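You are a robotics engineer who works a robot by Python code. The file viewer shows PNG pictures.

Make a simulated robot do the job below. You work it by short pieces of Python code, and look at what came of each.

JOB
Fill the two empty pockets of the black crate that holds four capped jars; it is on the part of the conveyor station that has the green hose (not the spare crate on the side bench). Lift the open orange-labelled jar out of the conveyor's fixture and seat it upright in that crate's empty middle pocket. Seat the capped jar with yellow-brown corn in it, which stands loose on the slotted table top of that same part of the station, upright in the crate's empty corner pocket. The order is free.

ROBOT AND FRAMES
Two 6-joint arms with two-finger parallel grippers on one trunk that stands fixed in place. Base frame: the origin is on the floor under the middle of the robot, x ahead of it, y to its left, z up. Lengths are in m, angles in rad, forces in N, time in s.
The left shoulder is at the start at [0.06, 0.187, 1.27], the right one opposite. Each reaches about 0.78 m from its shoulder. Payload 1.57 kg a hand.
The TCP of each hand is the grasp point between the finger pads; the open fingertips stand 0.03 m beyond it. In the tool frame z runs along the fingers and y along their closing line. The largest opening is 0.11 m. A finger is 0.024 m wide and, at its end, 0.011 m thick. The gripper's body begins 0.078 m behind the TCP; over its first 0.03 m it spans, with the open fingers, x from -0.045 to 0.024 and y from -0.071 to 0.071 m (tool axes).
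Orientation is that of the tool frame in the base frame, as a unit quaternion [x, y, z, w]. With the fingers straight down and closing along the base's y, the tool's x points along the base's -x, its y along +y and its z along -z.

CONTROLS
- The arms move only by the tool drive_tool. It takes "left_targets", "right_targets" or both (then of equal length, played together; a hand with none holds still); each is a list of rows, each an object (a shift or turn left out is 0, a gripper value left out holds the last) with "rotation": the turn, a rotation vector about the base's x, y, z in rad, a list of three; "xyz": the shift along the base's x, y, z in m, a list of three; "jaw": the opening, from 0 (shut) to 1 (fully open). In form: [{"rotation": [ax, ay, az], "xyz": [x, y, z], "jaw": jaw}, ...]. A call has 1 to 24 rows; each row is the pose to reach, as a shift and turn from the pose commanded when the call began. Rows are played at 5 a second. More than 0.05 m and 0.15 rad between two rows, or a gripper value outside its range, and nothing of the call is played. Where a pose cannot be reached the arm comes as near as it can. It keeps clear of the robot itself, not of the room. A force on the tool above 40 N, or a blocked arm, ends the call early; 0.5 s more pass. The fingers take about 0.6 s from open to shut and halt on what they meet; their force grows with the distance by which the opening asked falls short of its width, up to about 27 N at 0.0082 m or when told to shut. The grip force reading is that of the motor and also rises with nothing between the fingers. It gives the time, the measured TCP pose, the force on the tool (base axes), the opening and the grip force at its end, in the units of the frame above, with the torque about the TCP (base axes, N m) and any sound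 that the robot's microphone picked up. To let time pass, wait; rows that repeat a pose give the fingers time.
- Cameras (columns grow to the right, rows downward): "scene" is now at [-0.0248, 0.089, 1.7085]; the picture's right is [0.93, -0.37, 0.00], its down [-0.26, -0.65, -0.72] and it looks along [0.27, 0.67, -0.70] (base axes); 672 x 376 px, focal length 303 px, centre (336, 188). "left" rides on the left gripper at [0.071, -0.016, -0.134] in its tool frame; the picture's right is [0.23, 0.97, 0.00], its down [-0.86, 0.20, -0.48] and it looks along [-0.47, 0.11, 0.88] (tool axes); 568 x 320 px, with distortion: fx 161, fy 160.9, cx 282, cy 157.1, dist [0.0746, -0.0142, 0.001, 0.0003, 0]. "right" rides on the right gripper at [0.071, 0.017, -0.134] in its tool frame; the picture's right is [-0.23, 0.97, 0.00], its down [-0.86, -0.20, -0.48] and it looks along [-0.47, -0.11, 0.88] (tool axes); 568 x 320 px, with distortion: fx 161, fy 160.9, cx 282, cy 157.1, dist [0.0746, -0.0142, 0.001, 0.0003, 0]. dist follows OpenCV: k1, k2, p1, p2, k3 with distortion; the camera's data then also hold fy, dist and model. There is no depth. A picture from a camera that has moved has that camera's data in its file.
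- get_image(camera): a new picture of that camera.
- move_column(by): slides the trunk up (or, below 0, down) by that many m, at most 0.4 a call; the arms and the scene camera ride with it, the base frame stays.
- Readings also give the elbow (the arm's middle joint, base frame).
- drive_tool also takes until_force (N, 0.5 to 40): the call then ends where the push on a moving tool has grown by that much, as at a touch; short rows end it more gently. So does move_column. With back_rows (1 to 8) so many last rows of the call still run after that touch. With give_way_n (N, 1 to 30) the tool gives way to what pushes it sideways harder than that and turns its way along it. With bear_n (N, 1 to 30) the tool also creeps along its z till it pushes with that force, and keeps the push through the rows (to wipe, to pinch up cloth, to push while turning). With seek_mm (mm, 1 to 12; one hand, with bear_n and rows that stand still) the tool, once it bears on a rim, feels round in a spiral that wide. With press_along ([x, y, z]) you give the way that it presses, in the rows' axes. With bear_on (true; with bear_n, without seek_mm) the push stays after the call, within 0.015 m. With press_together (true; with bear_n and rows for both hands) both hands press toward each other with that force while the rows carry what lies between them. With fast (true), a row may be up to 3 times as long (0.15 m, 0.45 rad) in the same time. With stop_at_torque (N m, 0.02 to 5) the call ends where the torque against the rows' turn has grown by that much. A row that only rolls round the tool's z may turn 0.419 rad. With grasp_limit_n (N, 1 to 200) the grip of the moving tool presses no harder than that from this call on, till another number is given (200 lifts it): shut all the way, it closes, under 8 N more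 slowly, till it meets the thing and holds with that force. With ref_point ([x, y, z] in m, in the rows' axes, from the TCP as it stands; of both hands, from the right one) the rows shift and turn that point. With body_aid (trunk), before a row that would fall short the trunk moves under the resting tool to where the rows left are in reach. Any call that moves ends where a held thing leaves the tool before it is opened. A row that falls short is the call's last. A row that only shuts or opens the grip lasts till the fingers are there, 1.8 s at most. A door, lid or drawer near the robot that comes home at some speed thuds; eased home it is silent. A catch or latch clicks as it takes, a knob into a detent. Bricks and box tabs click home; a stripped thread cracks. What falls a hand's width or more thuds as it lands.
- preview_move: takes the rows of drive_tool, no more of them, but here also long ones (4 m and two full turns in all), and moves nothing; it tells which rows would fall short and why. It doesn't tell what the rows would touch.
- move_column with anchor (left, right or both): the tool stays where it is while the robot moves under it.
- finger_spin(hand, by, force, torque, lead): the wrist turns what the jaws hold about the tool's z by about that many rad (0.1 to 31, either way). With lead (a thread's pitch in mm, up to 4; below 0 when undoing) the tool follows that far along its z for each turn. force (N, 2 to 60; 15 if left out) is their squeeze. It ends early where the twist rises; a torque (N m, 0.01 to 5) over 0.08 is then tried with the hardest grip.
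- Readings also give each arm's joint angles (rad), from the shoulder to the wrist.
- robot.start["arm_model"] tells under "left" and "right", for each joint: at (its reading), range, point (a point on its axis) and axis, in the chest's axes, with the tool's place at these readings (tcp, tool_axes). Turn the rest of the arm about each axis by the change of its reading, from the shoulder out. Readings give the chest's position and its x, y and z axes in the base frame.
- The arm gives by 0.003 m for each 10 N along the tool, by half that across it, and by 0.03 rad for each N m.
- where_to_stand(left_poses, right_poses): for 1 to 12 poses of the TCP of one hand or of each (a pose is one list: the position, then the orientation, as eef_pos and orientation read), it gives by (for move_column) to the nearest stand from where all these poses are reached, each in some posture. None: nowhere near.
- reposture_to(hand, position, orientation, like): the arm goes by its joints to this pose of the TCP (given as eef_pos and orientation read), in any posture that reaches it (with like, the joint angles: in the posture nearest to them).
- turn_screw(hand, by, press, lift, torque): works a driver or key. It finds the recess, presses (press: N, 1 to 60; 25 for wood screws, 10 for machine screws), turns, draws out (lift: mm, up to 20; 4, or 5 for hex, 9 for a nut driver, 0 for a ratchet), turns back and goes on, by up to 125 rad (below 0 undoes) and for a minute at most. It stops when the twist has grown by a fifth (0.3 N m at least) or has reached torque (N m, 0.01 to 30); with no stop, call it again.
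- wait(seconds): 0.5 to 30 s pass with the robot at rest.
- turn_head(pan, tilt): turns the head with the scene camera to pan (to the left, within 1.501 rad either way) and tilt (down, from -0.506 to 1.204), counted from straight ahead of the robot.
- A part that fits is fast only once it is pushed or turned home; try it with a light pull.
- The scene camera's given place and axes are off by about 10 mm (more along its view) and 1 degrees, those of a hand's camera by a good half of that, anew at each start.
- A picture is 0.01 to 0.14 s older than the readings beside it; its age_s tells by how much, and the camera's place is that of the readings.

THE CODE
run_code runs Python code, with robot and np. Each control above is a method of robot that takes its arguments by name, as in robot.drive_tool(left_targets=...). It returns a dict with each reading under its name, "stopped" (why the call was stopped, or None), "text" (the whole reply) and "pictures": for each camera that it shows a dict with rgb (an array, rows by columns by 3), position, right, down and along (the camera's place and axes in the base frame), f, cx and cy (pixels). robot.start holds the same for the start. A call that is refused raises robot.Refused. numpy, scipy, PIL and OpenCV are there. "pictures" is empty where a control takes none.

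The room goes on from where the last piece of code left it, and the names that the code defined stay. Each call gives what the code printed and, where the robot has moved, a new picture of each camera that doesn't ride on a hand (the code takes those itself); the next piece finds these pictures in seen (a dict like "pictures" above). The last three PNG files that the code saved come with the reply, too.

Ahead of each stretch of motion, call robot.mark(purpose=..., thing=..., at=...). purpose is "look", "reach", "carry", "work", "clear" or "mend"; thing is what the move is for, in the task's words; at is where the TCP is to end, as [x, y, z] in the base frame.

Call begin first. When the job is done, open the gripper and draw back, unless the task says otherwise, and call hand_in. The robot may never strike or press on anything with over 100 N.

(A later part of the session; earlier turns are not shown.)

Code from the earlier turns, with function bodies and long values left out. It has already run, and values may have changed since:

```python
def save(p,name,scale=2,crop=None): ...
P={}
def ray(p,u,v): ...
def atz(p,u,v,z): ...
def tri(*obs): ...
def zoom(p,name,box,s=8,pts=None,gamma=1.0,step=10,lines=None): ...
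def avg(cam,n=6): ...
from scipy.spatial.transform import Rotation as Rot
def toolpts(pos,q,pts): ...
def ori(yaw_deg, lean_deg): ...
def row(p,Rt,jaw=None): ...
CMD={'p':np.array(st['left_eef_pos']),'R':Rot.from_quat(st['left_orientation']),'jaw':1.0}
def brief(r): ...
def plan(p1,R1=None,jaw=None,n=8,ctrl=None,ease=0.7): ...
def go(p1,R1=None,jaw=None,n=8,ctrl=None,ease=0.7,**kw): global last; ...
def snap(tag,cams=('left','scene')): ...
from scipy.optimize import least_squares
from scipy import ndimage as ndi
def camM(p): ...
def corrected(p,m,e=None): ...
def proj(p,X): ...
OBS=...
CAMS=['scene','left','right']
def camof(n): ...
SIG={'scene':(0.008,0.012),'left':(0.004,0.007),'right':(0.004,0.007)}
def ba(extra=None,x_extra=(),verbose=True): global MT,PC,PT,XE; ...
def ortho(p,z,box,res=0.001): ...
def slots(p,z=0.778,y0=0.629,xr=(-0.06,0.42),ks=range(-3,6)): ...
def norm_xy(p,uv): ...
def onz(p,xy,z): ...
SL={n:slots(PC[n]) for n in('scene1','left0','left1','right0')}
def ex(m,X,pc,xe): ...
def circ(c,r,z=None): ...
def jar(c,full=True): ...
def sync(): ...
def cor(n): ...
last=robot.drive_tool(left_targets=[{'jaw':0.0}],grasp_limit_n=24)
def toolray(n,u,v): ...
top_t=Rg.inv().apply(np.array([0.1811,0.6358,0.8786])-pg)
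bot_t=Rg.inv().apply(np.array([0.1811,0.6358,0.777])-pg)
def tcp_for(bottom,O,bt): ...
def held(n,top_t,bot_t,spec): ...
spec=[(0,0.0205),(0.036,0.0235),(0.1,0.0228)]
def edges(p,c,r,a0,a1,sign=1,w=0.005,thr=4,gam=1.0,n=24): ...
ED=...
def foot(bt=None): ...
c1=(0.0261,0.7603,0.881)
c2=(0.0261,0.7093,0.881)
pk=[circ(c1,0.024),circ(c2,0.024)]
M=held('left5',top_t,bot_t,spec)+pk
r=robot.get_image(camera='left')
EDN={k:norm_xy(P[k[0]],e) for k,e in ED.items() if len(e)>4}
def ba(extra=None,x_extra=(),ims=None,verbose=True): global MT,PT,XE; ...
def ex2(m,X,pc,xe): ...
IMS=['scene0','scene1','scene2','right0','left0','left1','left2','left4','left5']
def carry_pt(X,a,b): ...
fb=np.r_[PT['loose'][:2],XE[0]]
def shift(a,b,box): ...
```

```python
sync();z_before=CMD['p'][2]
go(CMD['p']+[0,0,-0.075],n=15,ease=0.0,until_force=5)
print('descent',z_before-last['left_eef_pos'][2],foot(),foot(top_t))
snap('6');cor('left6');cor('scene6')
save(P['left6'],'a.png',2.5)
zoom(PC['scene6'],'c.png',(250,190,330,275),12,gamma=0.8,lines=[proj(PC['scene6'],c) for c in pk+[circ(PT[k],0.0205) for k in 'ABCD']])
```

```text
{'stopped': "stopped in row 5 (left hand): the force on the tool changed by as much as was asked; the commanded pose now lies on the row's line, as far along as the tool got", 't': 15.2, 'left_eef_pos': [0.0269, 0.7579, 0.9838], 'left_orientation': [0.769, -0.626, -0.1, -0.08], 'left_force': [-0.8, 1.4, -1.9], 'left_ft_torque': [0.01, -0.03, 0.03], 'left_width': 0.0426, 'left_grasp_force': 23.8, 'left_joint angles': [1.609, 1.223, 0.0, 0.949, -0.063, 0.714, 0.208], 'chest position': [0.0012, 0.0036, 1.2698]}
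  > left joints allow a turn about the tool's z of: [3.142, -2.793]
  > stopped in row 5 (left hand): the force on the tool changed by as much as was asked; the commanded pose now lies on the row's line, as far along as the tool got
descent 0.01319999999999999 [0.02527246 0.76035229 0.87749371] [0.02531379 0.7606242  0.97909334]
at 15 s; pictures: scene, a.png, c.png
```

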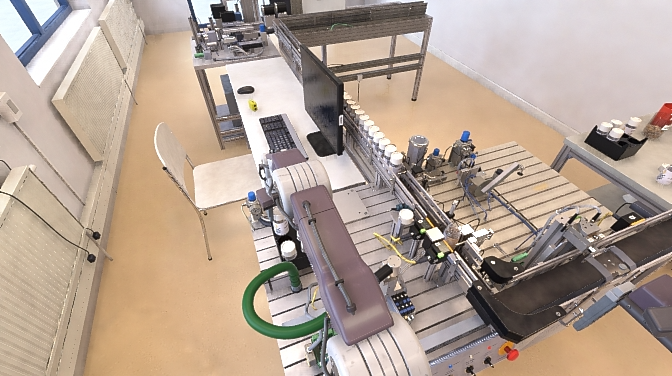

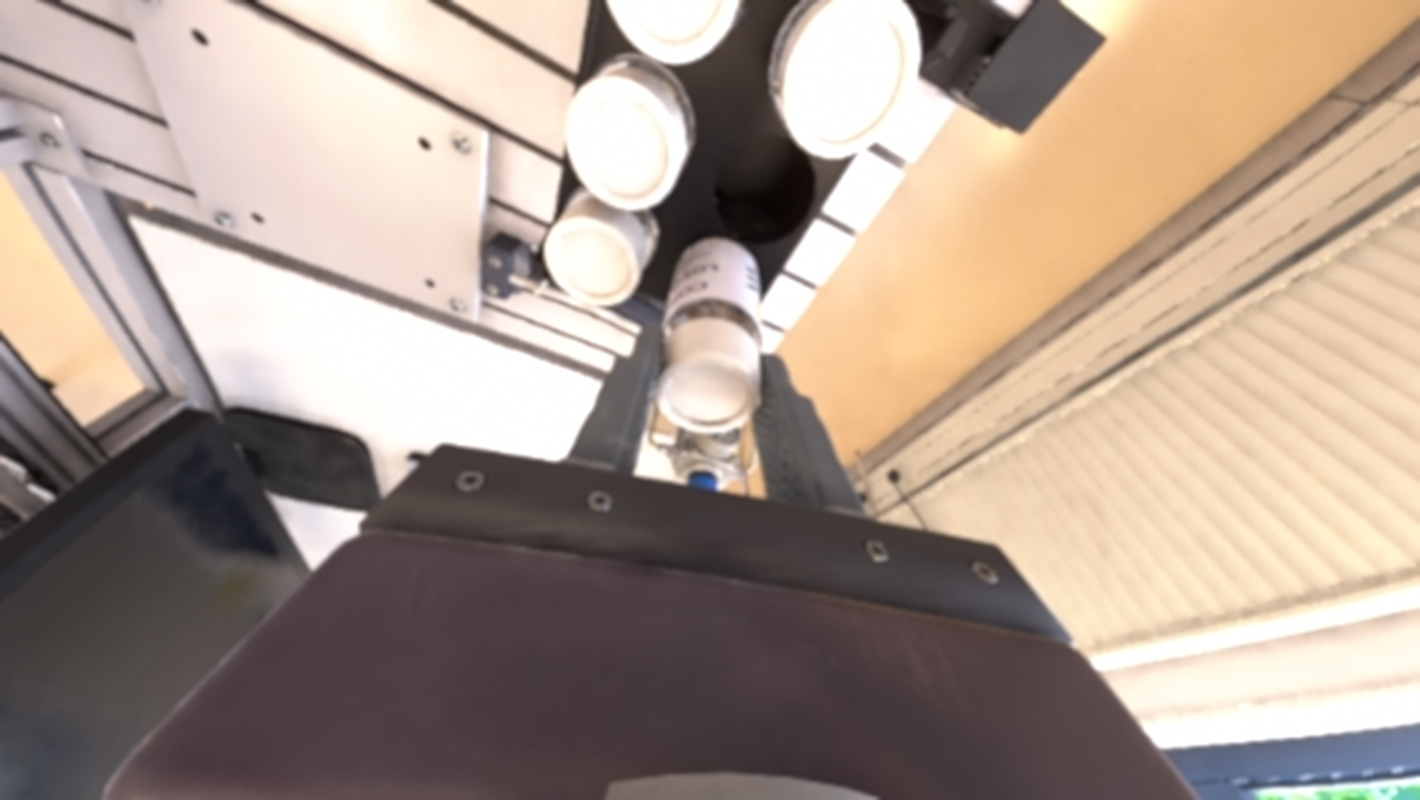

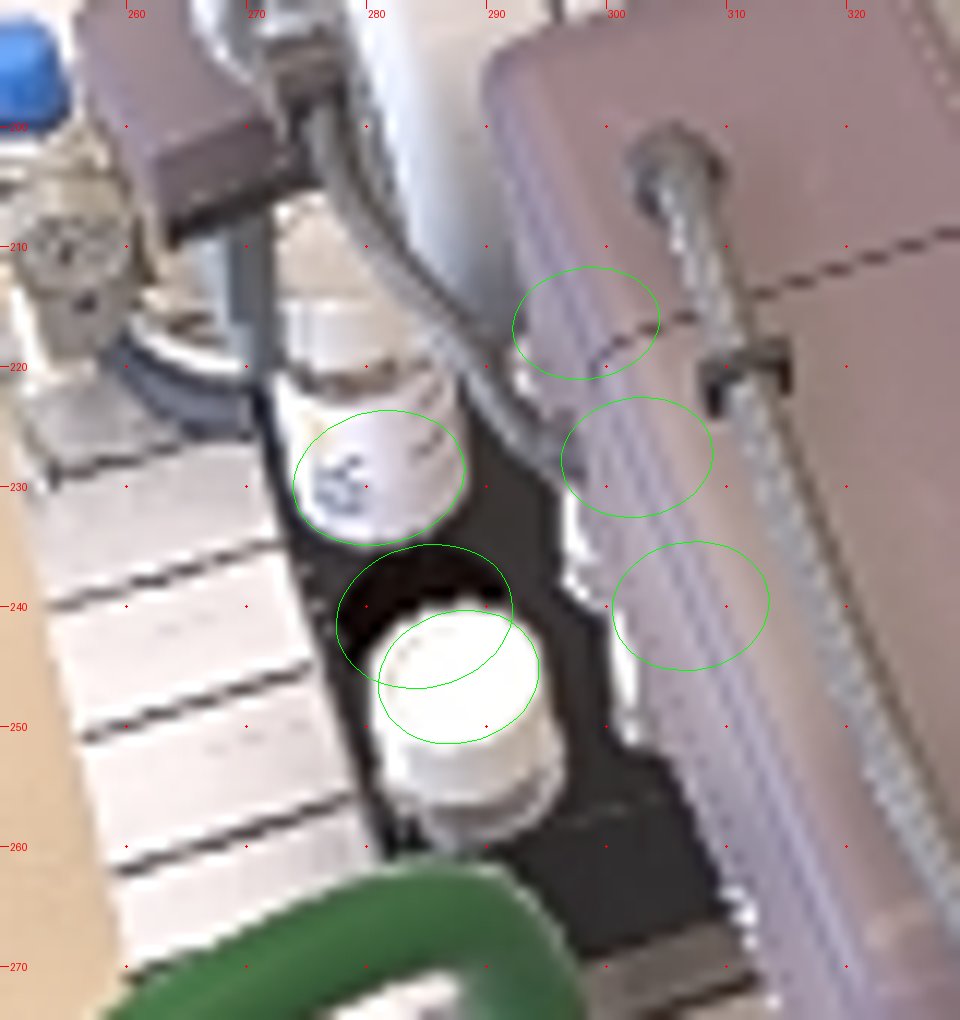

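```python
print('jar in hand',shift('left5','left6',(272,103,290,118)),shift('left5','left6',(272,162,296,172)))
print('crate',shift('scene5','scene6',(276,243,298,262)),'table',shift('scene5','scene6',(250,232,270,268)))
zoom(PC['left6'],'b.png',(245,55,335,175),9,gamma=0.6,lines=[proj(PC['left6'],c) for c in [circ((0.0265,0.7093,0.882),0.024)]])
```

```text
jar in hand [-0.06 -0.  ] [ 0.04 -0.02]
crate [0.03 0.02] table [0.01 0.01]
at 15 s; pictures: b.png
```

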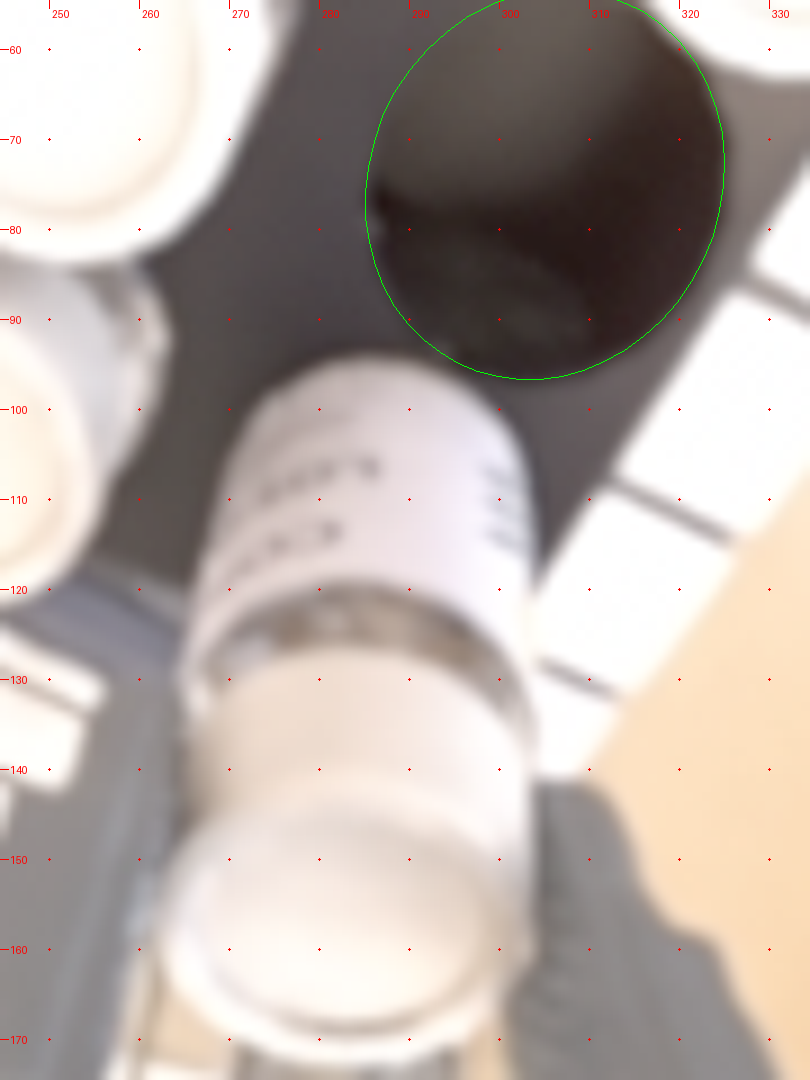

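```python
rows=[{'xyz':[-0.0003,0.0003,-0.062*k/13]} for k in range(1,14)]
last=robot.drive_tool(left_targets=rows,until_force=8);brief(last)
print('descent',z_before-last['left_eef_pos'][2],foot(),foot(top_t))
snap('7');cor('left7');cor('scene7')
print('crate',shift('scene5','scene7',(276,243,298,262)),'table',shift('scene5','scene7',(250,232,270,268)))
save(P['left7'],'a.png',2.5)
zoom(PC['scene7'],'c.png',(250,190,330,275),12,gamma=0.8,lines=[proj(PC['scene7'],c) for c in pk+[circ(PT[k],0.0205) for k in 'ABCD']])
```

```text
{'stopped': "stopped in row 3 (left hand): the force on the tool changed by as much as was asked; the commanded pose now lies on the row's line, as far along as the tool got", 't': 16.3, 'left_eef_pos': [0.0257, 0.7575, 0.9827], 'left_orientation': [0.769, -0.626, -0.1, -0.08], 'left_force': [-0.5, 0.0, -1.9], 'left_ft_torque': [-0.01, -0.05, -0.02], 'left_width': 0.0426, 'left_grasp_force': 23.7, 'left_joint angles': [1.611, 1.229, 0.0, 0.942, -0.063, 0.716, 0.206], 'chest position': [0.0, 0.003, 1.2706]}
  > left joints allow a turn about the tool's z of: [3.142, -2.793]
  > stopped in row 3 (left hand): the force on the tool changed by as much as was asked; the commanded pose now lies on the row's line, as far along as the tool got
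descent 0.01429999999999998 [0.02407246 0.75995229 0.87639371] [0.02411379 0.7602242  0.97799334]
crate [ 0.01 -0.01] table [-0.08 -0.02]
at 17 s; pictures: scene, a.png, c.png
```

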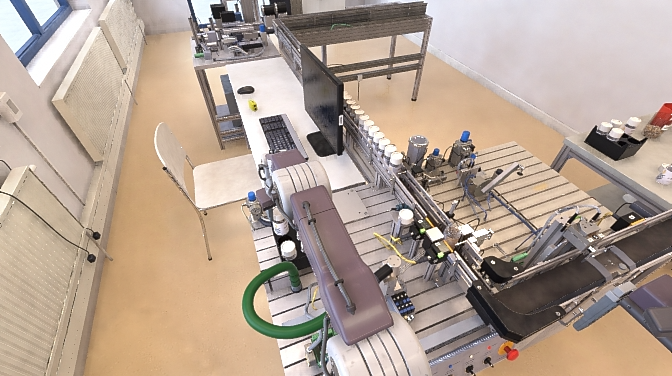

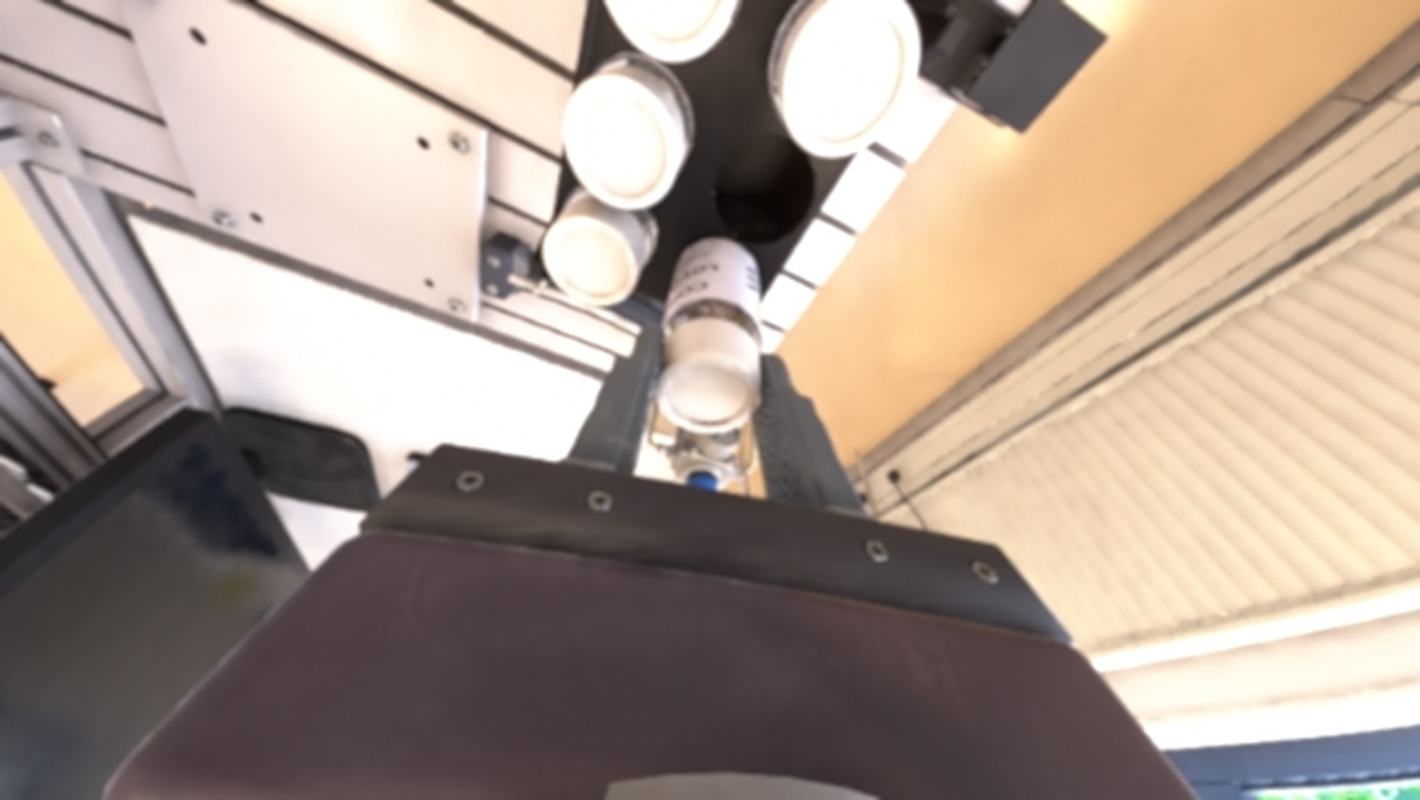

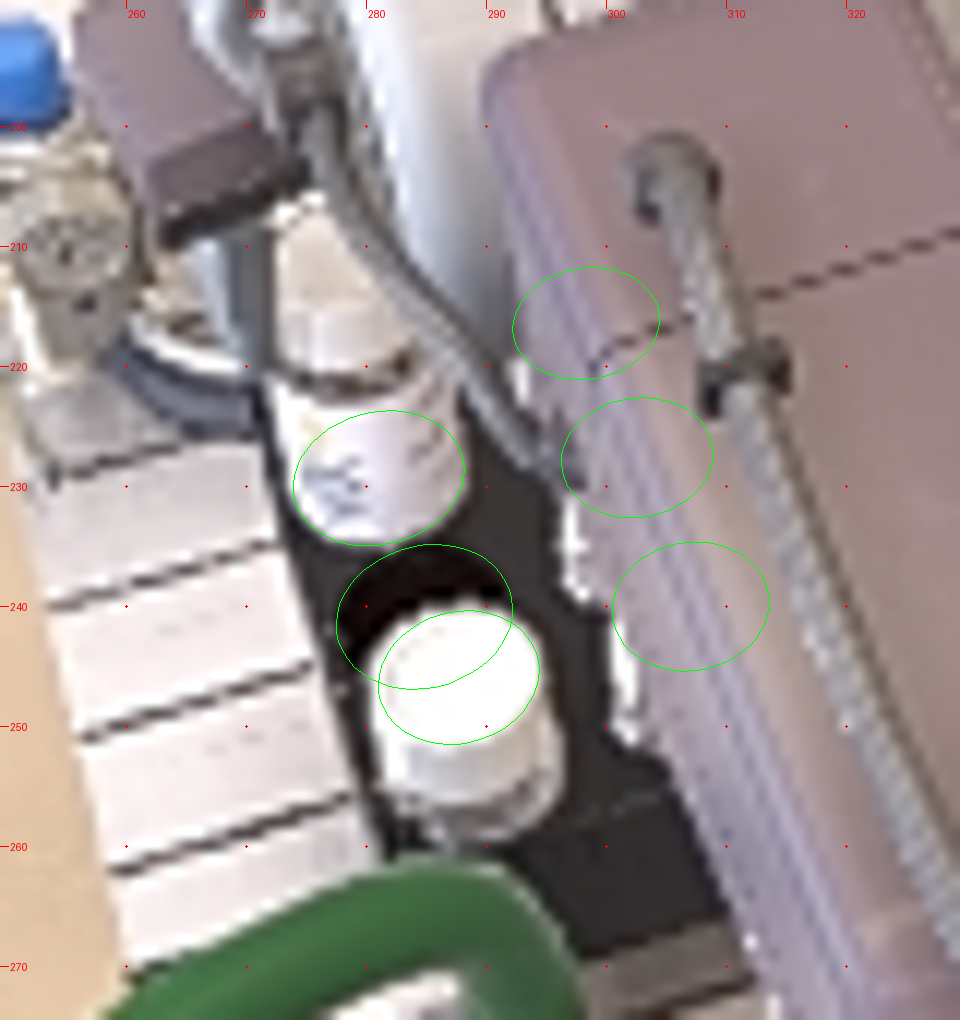

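```python
def blob(p,uv,r=4):
    g=p['rgb'].astype(float).mean(2);u,v=np.round(uv).astype(int)
    for _ in range(2):
        w=g[v-r:v+r+1,u-r:u+r+1];d=np.median(w)-w;d=np.clip(d-0.3*d.max(),0,None);yy,xx=np.mgrid[v-r:v+r+1,u-r:u+r+1]
        c=np.array([(d*xx).sum(),(d*yy).sum()])/d.sum();u,v=np.round(c).astype(int)
    return tuple(c)
for n in ('left4','left5','left6','left7'):
    for k in('h1','h2','h3','h4'): OBS[k][n]=blob(P[n],proj(PC[n],PT[k])[0],5)
    SL[n]=slots(PC[n],0.776,0.6307)
    ED[n,1]=edges(PC[n],(0.0265,0.7093,0.882),0.0238,0,210,w=0.004)
SLN={n:norm_xy(P[n],v[:,1:]) for n,v in SL.items() if len(v)}
EDN={k:norm_xy(P[k[0]],e) for k,e in ED.items() if len(e)>4}
IMS+=['left6','left7']
ba(ex2,XE,IMS,verbose=False)
fb=np.r_[PT['loose'][:2],XE[0]]
for n in ('left4','left5','left6','left7'): print(n,carry_pt(fb,'left2',n).round(4),carry_pt(PT['loose'],'left2',n).round(4),shift('left2',n,(272,103,290,118)))
f7=carry_pt(fb,'left2','left7')
pk=[circ((*XE[4:6],XE[8]),XE[9]),circ((*XE[6:8],XE[8]),XE[9])]
zoom(PC['left7'],'a.png',(250,70,330,150),13,gamma=0.6,lines=[proj(PC['left7'],c) for c in pk])
zoom(PC['left5'],'b.png',(250,70,330,150),13,gamma=0.6,lines=[proj(PC['left5'],c) for c in pk])
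zoom(PC['left4'],'c.png',(250,70,330,150),13,gamma=0.6,lines=[proj(PC['left4'],c) for c in pk+[circ(carry_pt(fb+[0,0,h],'left2','left4'),0.023) for h in (0.003,0.03)]])
```

```text
cost 64.17002381869585 642
scene [-0.0124 -0.0003  0.006  -0.0049 -0.0033 -0.007 ] [0.0039 0.003  0.0025 0.0028 0.0039 0.0031]
left [-0.0008 -0.0028 -0.0032 -0.0054  0.0033 -0.0039] [0.0006 0.0008 0.0012 0.0018 0.0025 0.0026]
right [ 0.0029  0.0039  0.0037 -0.0055 -0.0034  0.0044] [0.0034 0.0035 0.0037 0.0063 0.0057 0.0055]
left0 [ 0.0005  0.0005 -0.0003  0.0009  0.      0.0008]
left1 [-0.0003  0.0004  0.0012  0.0008  0.0001  0.0006]
left2 [ 0.0002 -0.0003 -0.0008 -0.0006  0.     -0.0004]
left4 [-0.0003  0.0002 -0.0003  0.0001  0.0008 -0.0008]
left5 [ 0.0001 -0.0017  0.0005 -0.0002 -0.001  -0.0003]
left6 [ 0.0001 -0.0002 -0.0003 -0.0005 -0.      0.0001]
left7 [ 0.0011  0.0007  0.      0.0007 -0.0005 -0.0001]
extra [ 7.757e-01  6.306e-01 -8.000e-04  5.000e-02  2.620e-02  7.599e-01
  2.620e-02  7.091e-01  8.819e-01  2.400e-02] [0.0017 0.0008 0.0034 0.0001 0.0008 0.0012 0.0007 0.001  0.002  0.0002]
left4 [0.0257 0.7624 0.9399] [0.0257 0.7629 1.0415] [-0.05 -0.17]
left5 [0.0263 0.7599 0.8888] [0.0261 0.7605 0.9903] [-0.05 -0.19]
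left6 [0.0265 0.7601 0.8766] [0.0266 0.7606 0.9781] [-0.15 -0.2 ]
left7 [0.0259 0.7606 0.8757] [0.0258 0.7612 0.9773] [-0.19 -0.21]
at 17 s; pictures: a.png, b.png, c.png
```

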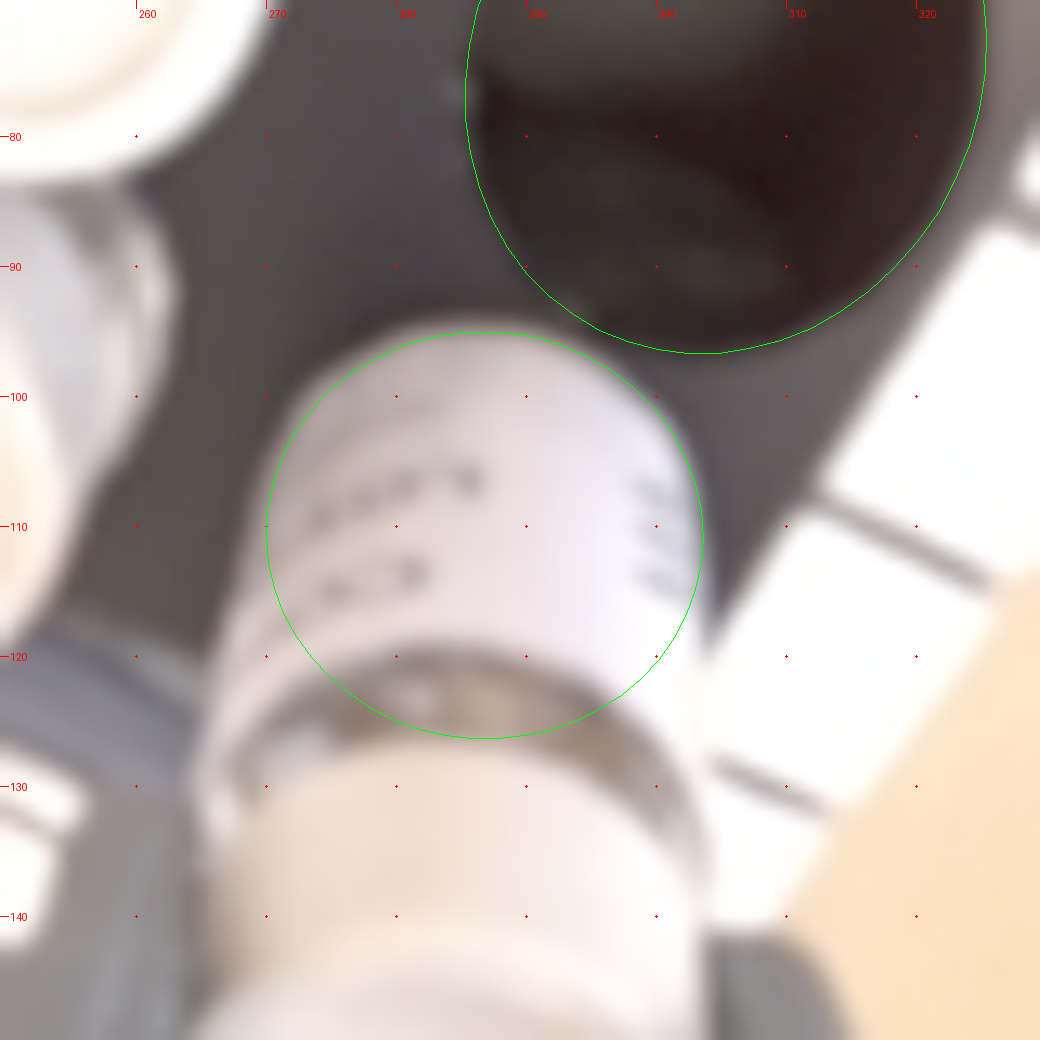

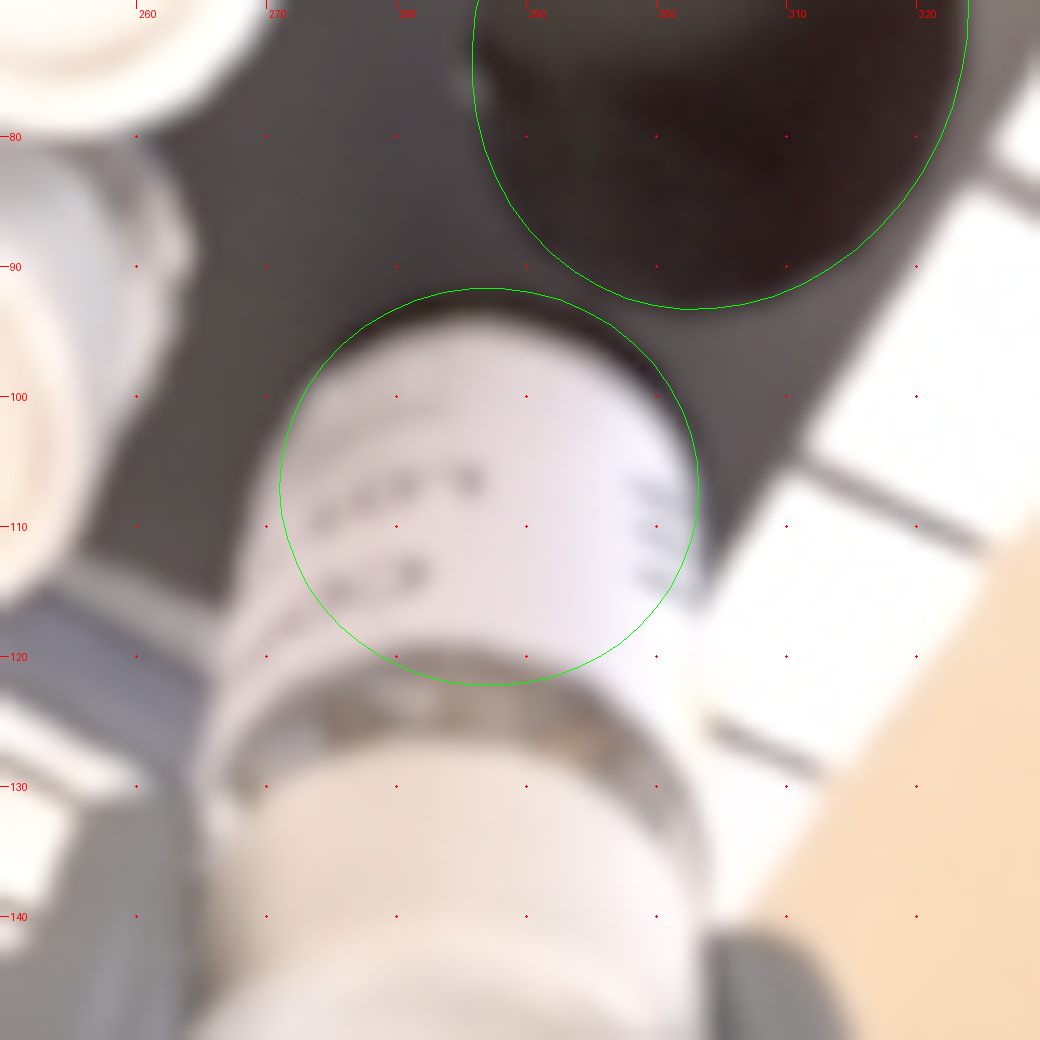

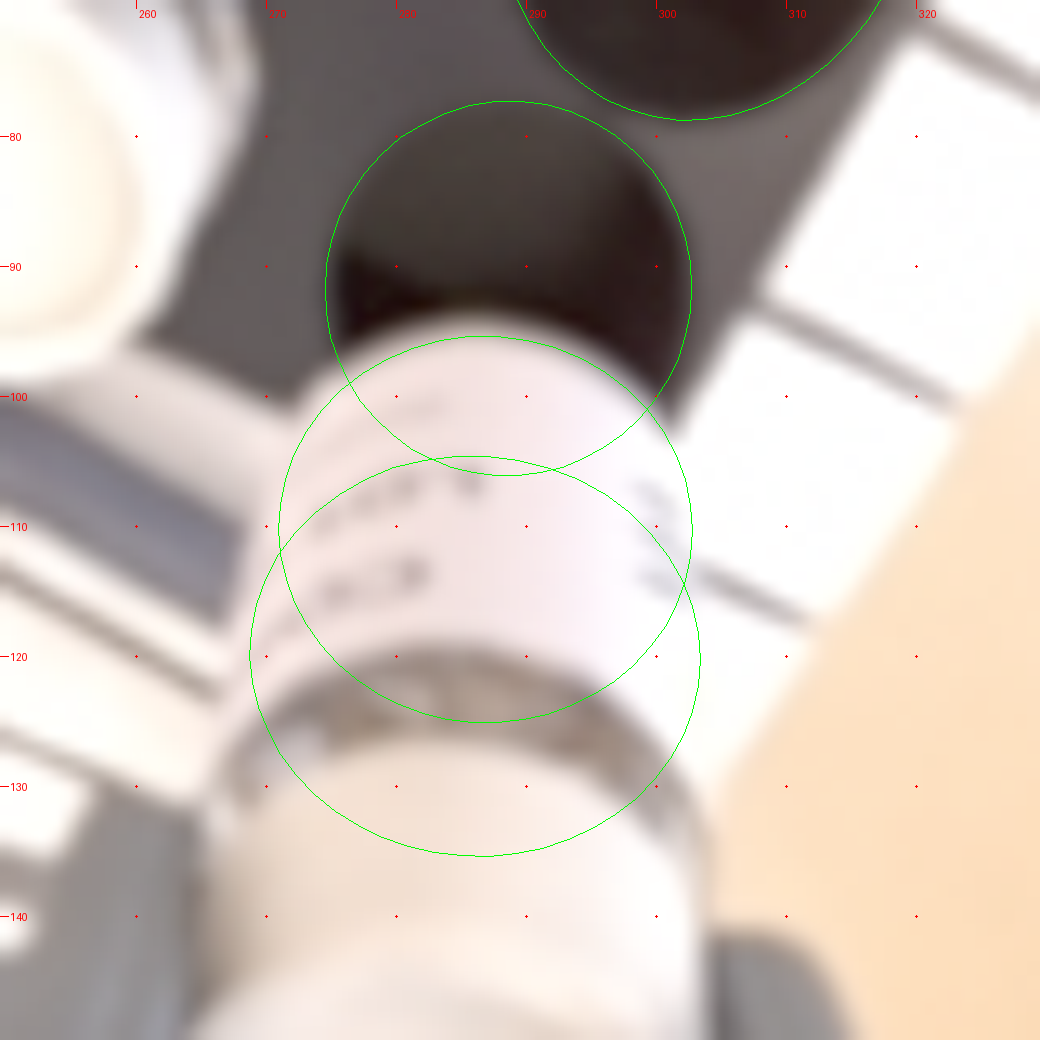

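```python
robot.mark(purpose='carry',thing='capped jar with yellow-brown corn',at=[0.027,0.757,0.925])
last=robot.drive_tool(left_targets=[{'xyz':[0,0,0]}]*3,bear_n=9,seek_mm=3,press_along=[0,0,-1]);brief(last)
print('descent',z_before-last['left_eef_pos'][2],foot(),foot(top_t))
snap('8');cor('left8');cor('scene8')
print('crate',shift('scene5','scene8',(276,243,298,262)),'table',shift('scene5','scene8',(250,232,270,268)))
save(P['left8'],'a.png',2.5)
zoom(PC['scene8'],'c.png',(250,190,330,275),12,gamma=0.8,lines=[proj(PC['scene8'],c) for c in pk+[circ(PT[k],0.0205) for k in 'ABCD']])
```

```text
{'stopped': None, 't': 37.1, 'left_eef_pos': [0.027, 0.7552, 0.9248], 'left_orientation': [0.771, -0.623, -0.101, -0.085], 'left_force': [3.5, 2.3, 6.9], 'left_ft_torque': [-0.05, -0.13, 0.04], 'left_width': 0.0426, 'left_grasp_force': 23.3, 'left_joint angles': [1.611, 1.379, 0.0, 0.864, -0.066, 0.635, 0.22], 'chest position': [0.0012, 0.0012, 1.2695]}
  > left joints allow a turn about the tool's z of: [3.142, -2.793]
  > the left tool went since the first touch: [0.0003, -0.0012, 0.0001]
descent 0.07220000000000004 [0.02594961 0.75862435 0.81851331] [0.0254229  0.7579576  0.92010976]
crate [-1.19  0.12] table [-0.05  0.02]
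at 37 s; pictures: scene, a.png, c.png
```

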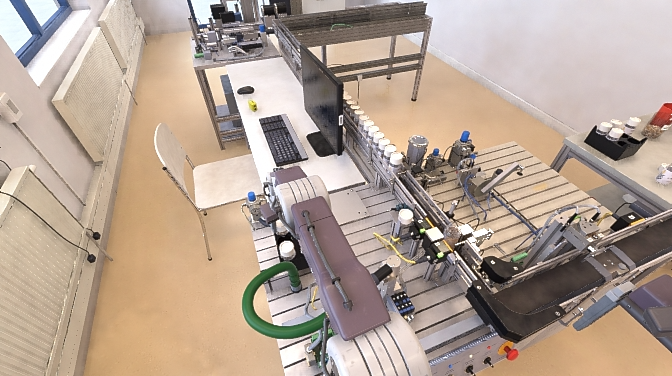

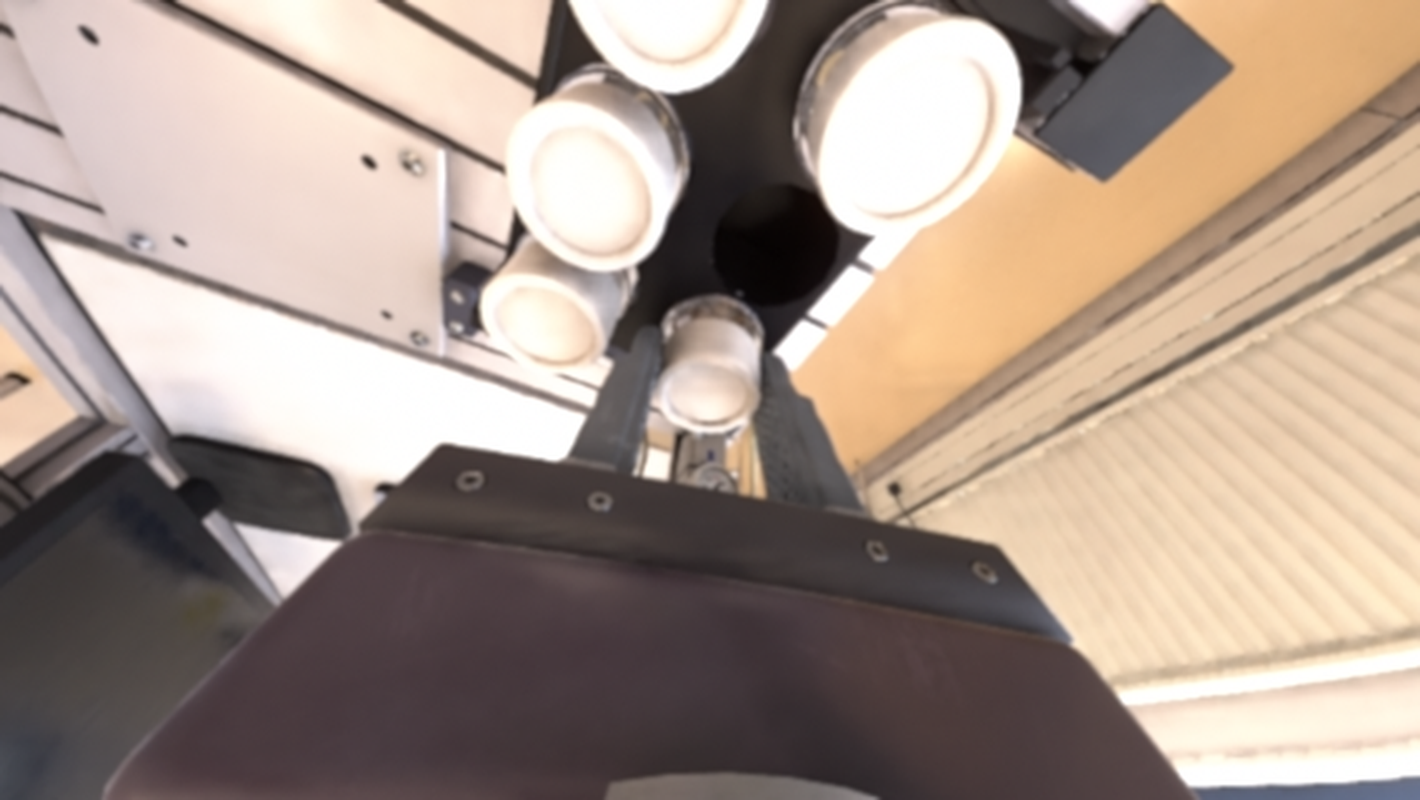

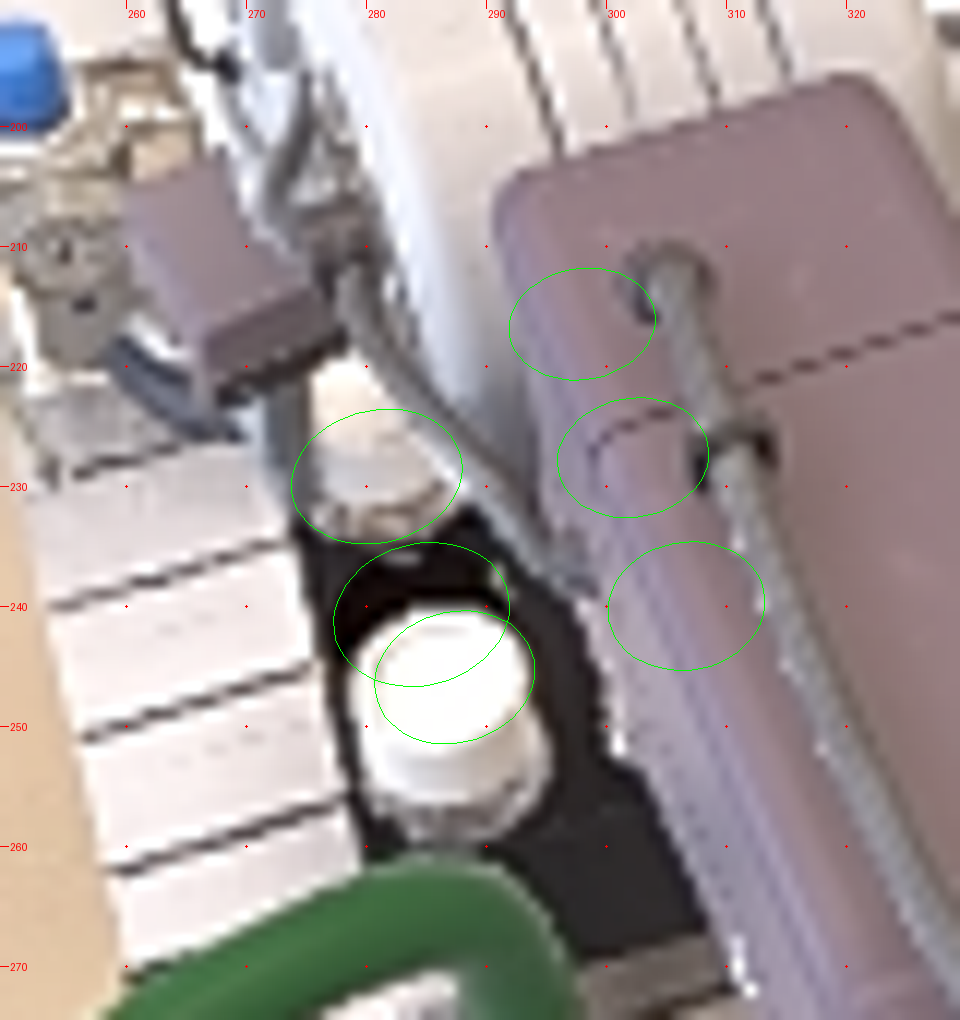

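```python
print(tri((PC['scene2'],452.3,227.5),(PC['right0'],489.5,98)))
c=np.array([0.499,0.489,0.998])
MJ=[circ(c,0.018),circ(c,0.024,c[2]-0.033),circ(c,0.0235,c[2]-0.095)]
zoom(PC['scene2'],'a.png',(425,205,480,260),18,lines=[proj(PC['scene2'],m) for m in MJ])
zoom(PC['right0'],'b.png',(425,65,515,130),14,lines=[proj(PC['right0'],m) for m in MJ])
```

```text
(array([0.4974, 0.4968, 0.9915]), [0.0041, 0.0041])
at 37 s; pictures: a.png, b.png
```

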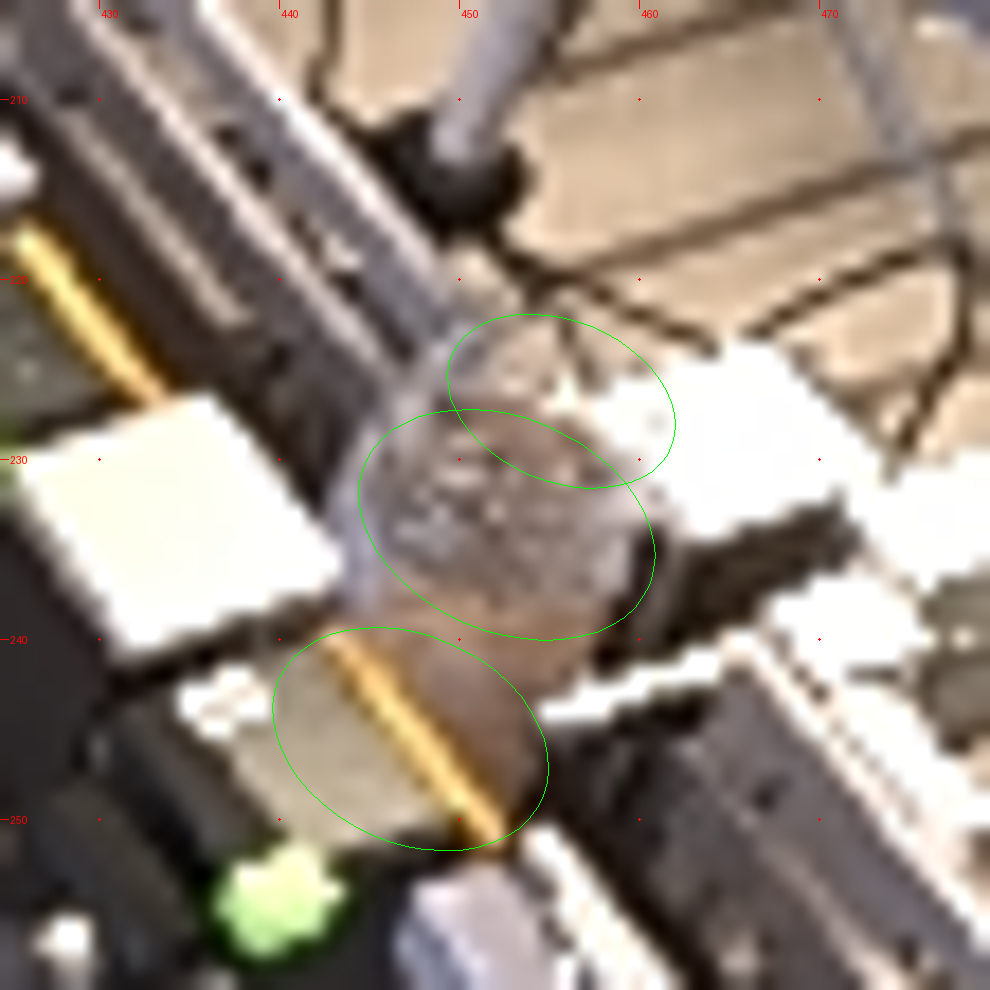

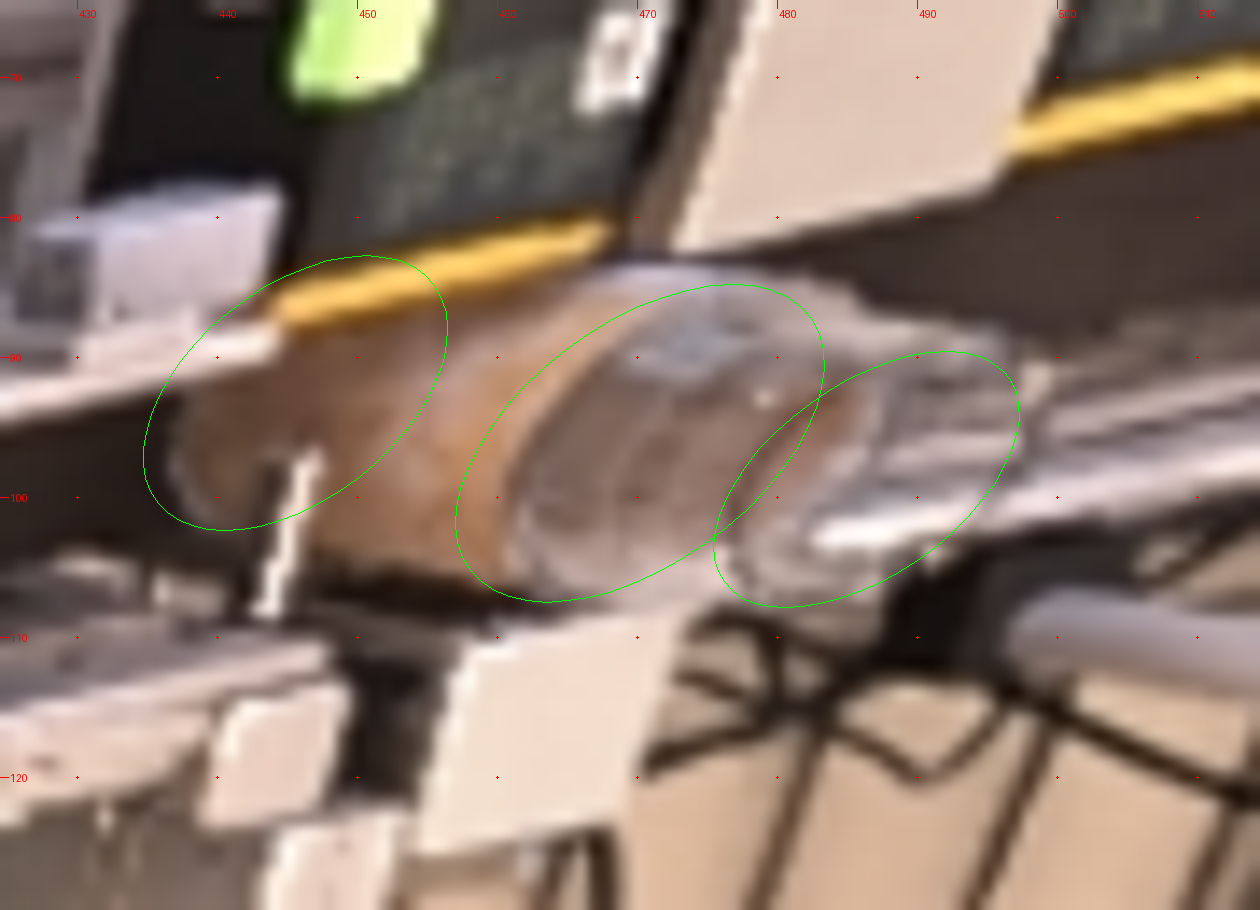

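```python
sync()
robot.mark(purpose='clear',thing='capped jar with yellow-brown corn',at=[0.027,0.75,1.0])
rows=[{'xyz':[0,0,0],'jaw':0.47}]+[{'xyz':[0,y,z],'jaw':0.47} for y,z in((0,0.008),(0,0.026),(-0.002,0.05),(-0.005,0.075))]
last=robot.drive_tool(left_targets=rows);brief(last);CMD['jaw']=0.47
snap('9');cor('left9');cor('scene9')
print('crate',shift('scene8','scene9',(276,243,296,262)))
save(P['left9'],'a.png',2.5)
zoom(PC['scene9'],'c.png',(250,190,330,275),12,gamma=0.8)
```

```text
{'stopped': None, 't': 39.8, 'left_eef_pos': [0.0261, 0.7487, 0.9976], 'left_orientation': [0.771, -0.624, -0.099, -0.08], 'left_force': [-0.2, -0.1, -0.5], 'left_ft_torque': [-0.05, 0.0, -0.03], 'left_width': 0.0516, 'left_grasp_force': 0.1, 'left_joint angles': [1.614, 1.157, 0.0, 1.042, -0.065, 0.688, 0.213], 'chest position': [0.0006, 0.0043, 1.2696]}
  > left joints allow a turn about the tool's z of: [3.142, -2.793]
crate [0.11 0.08]
at 40 s; pictures: scene, a.png, c.png
```

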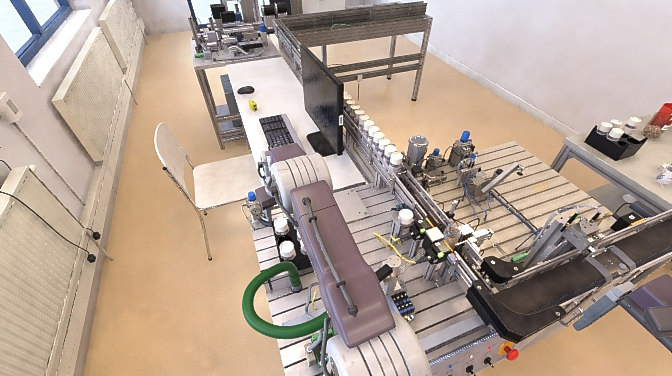

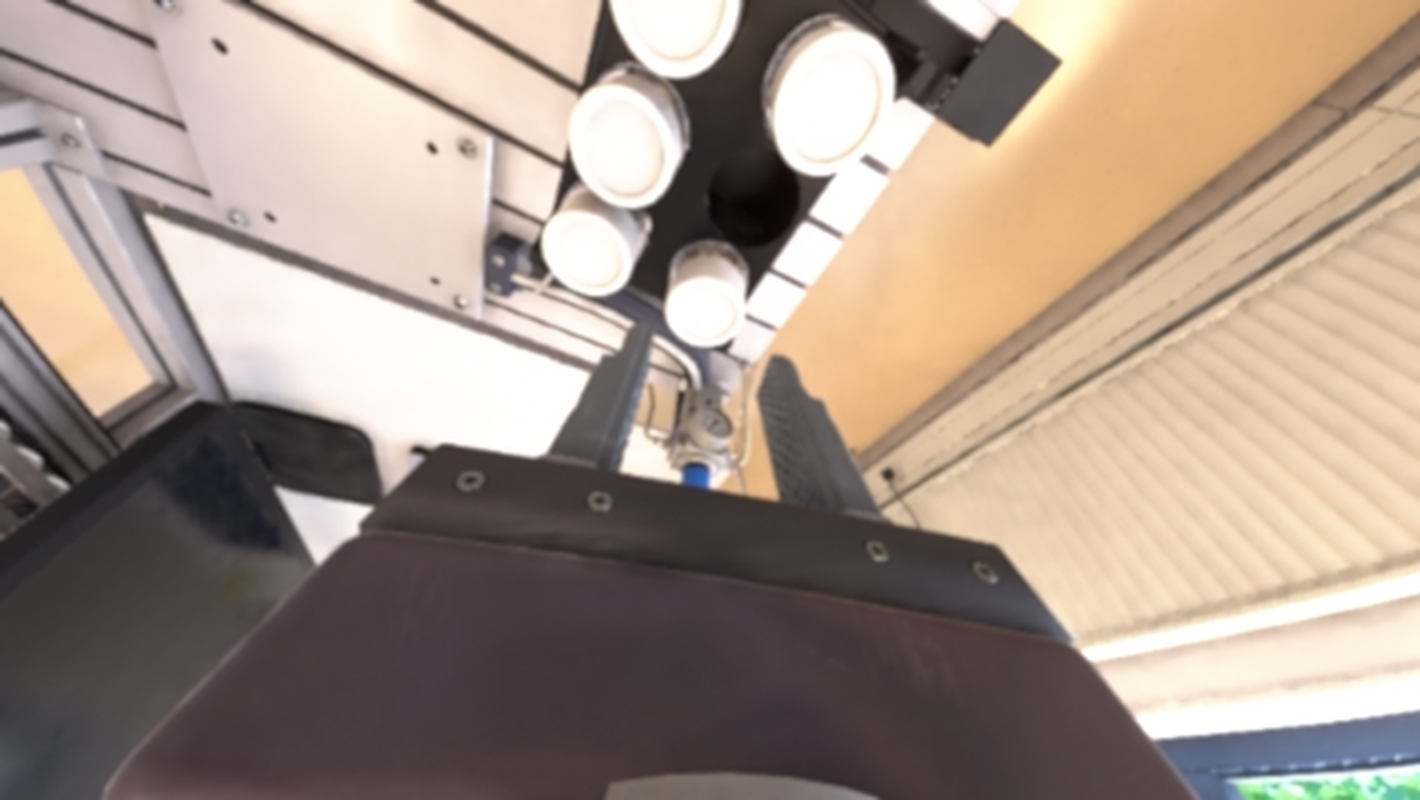

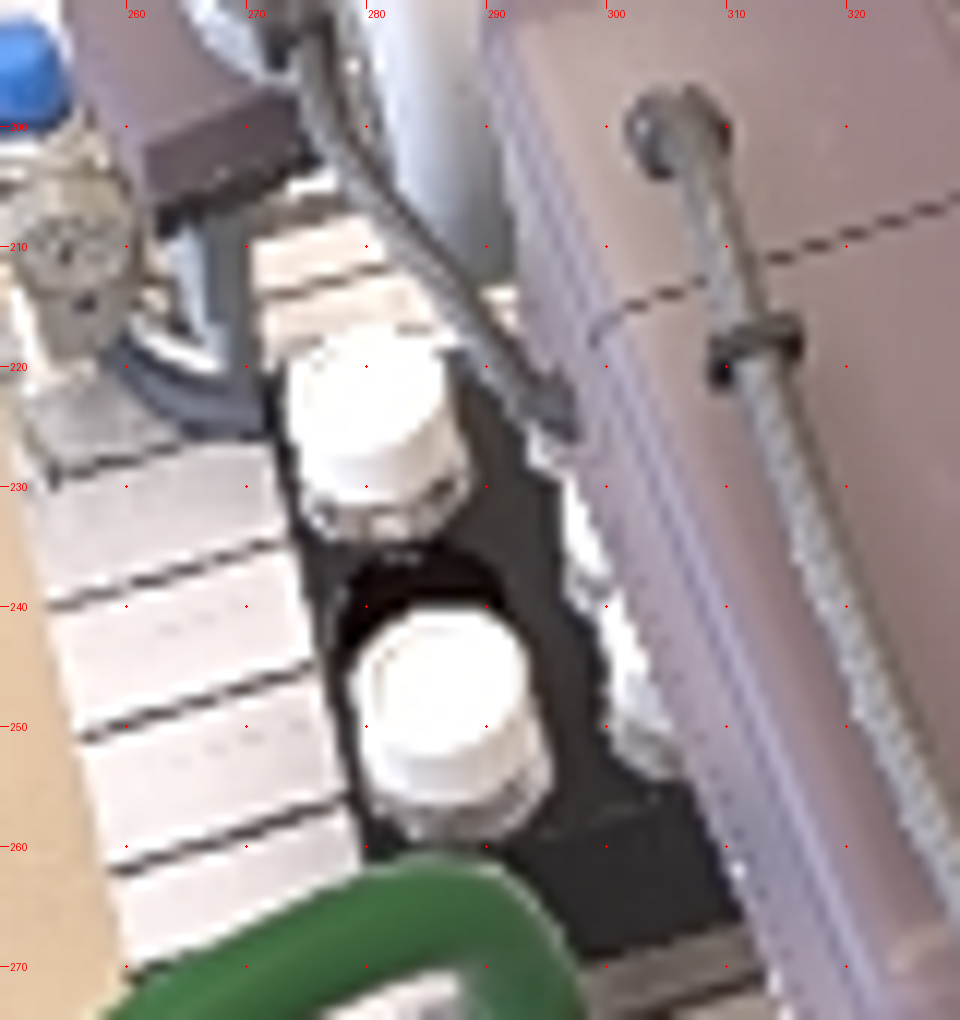

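```python
sync();CMD['R']=ori(102,15)
O2=ori(10,15);tgt=(0.486,0.491,1.075);ctrl=[(0.05,0.73,1.10),(0.38,0.58,1.13)]
rows,_=plan(tgt,O2,jaw=0.62,n=19,ctrl=ctrl)
pv=robot.preview_move(left_targets=rows)['text'];print(pv)
if pv.startswith('every'):
    robot.mark(purpose='reach',thing='open orange-labelled jar',at=[0.495,0.493,1.003])
    go(tgt,O2,jaw=0.62,n=19,ctrl=ctrl)
    snap('10',('left','scene','right'));cor('left10');cor('scene10');cor('right10')
    c=np.array([0.499,0.494,0.995])
    MJ=[circ(c,0.019),circ(c,0.024,c[2]-0.033),circ(c,0.0235,c[2]-0.095)]
    save(P['left10'],'a.png',2.5)
    zoom(PC['left10'],'b.png',(235,70,335,170),11,lines=[proj(PC['left10'],m) for m in MJ])
    zoom(PC['left10'],'c.png',(235,70,335,170),11)
```

```text
every row is in reach
{'stopped': None, 't': 45.1, 'left_eef_pos': [0.4852, 0.4917, 1.0735], 'left_orientation': [-0.087, 0.988, 0.013, 0.129], 'left_force': [1.2, 0.0, 0.1], 'left_ft_torque': [0.0, 0.01, -0.01], 'left_width': 0.0674, 'left_grasp_force': 0.1, 'left_joint angles': [0.679, 0.874, 0.0, 1.312, 0.188, 0.731, -0.632], 'chest position': [0.0024, 0.0014, 1.2695]}
  > left joints allow a turn about the tool's z of: [2.269, -3.665]
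at 45 s; pictures: scene, a.png, b.png, c.png
```

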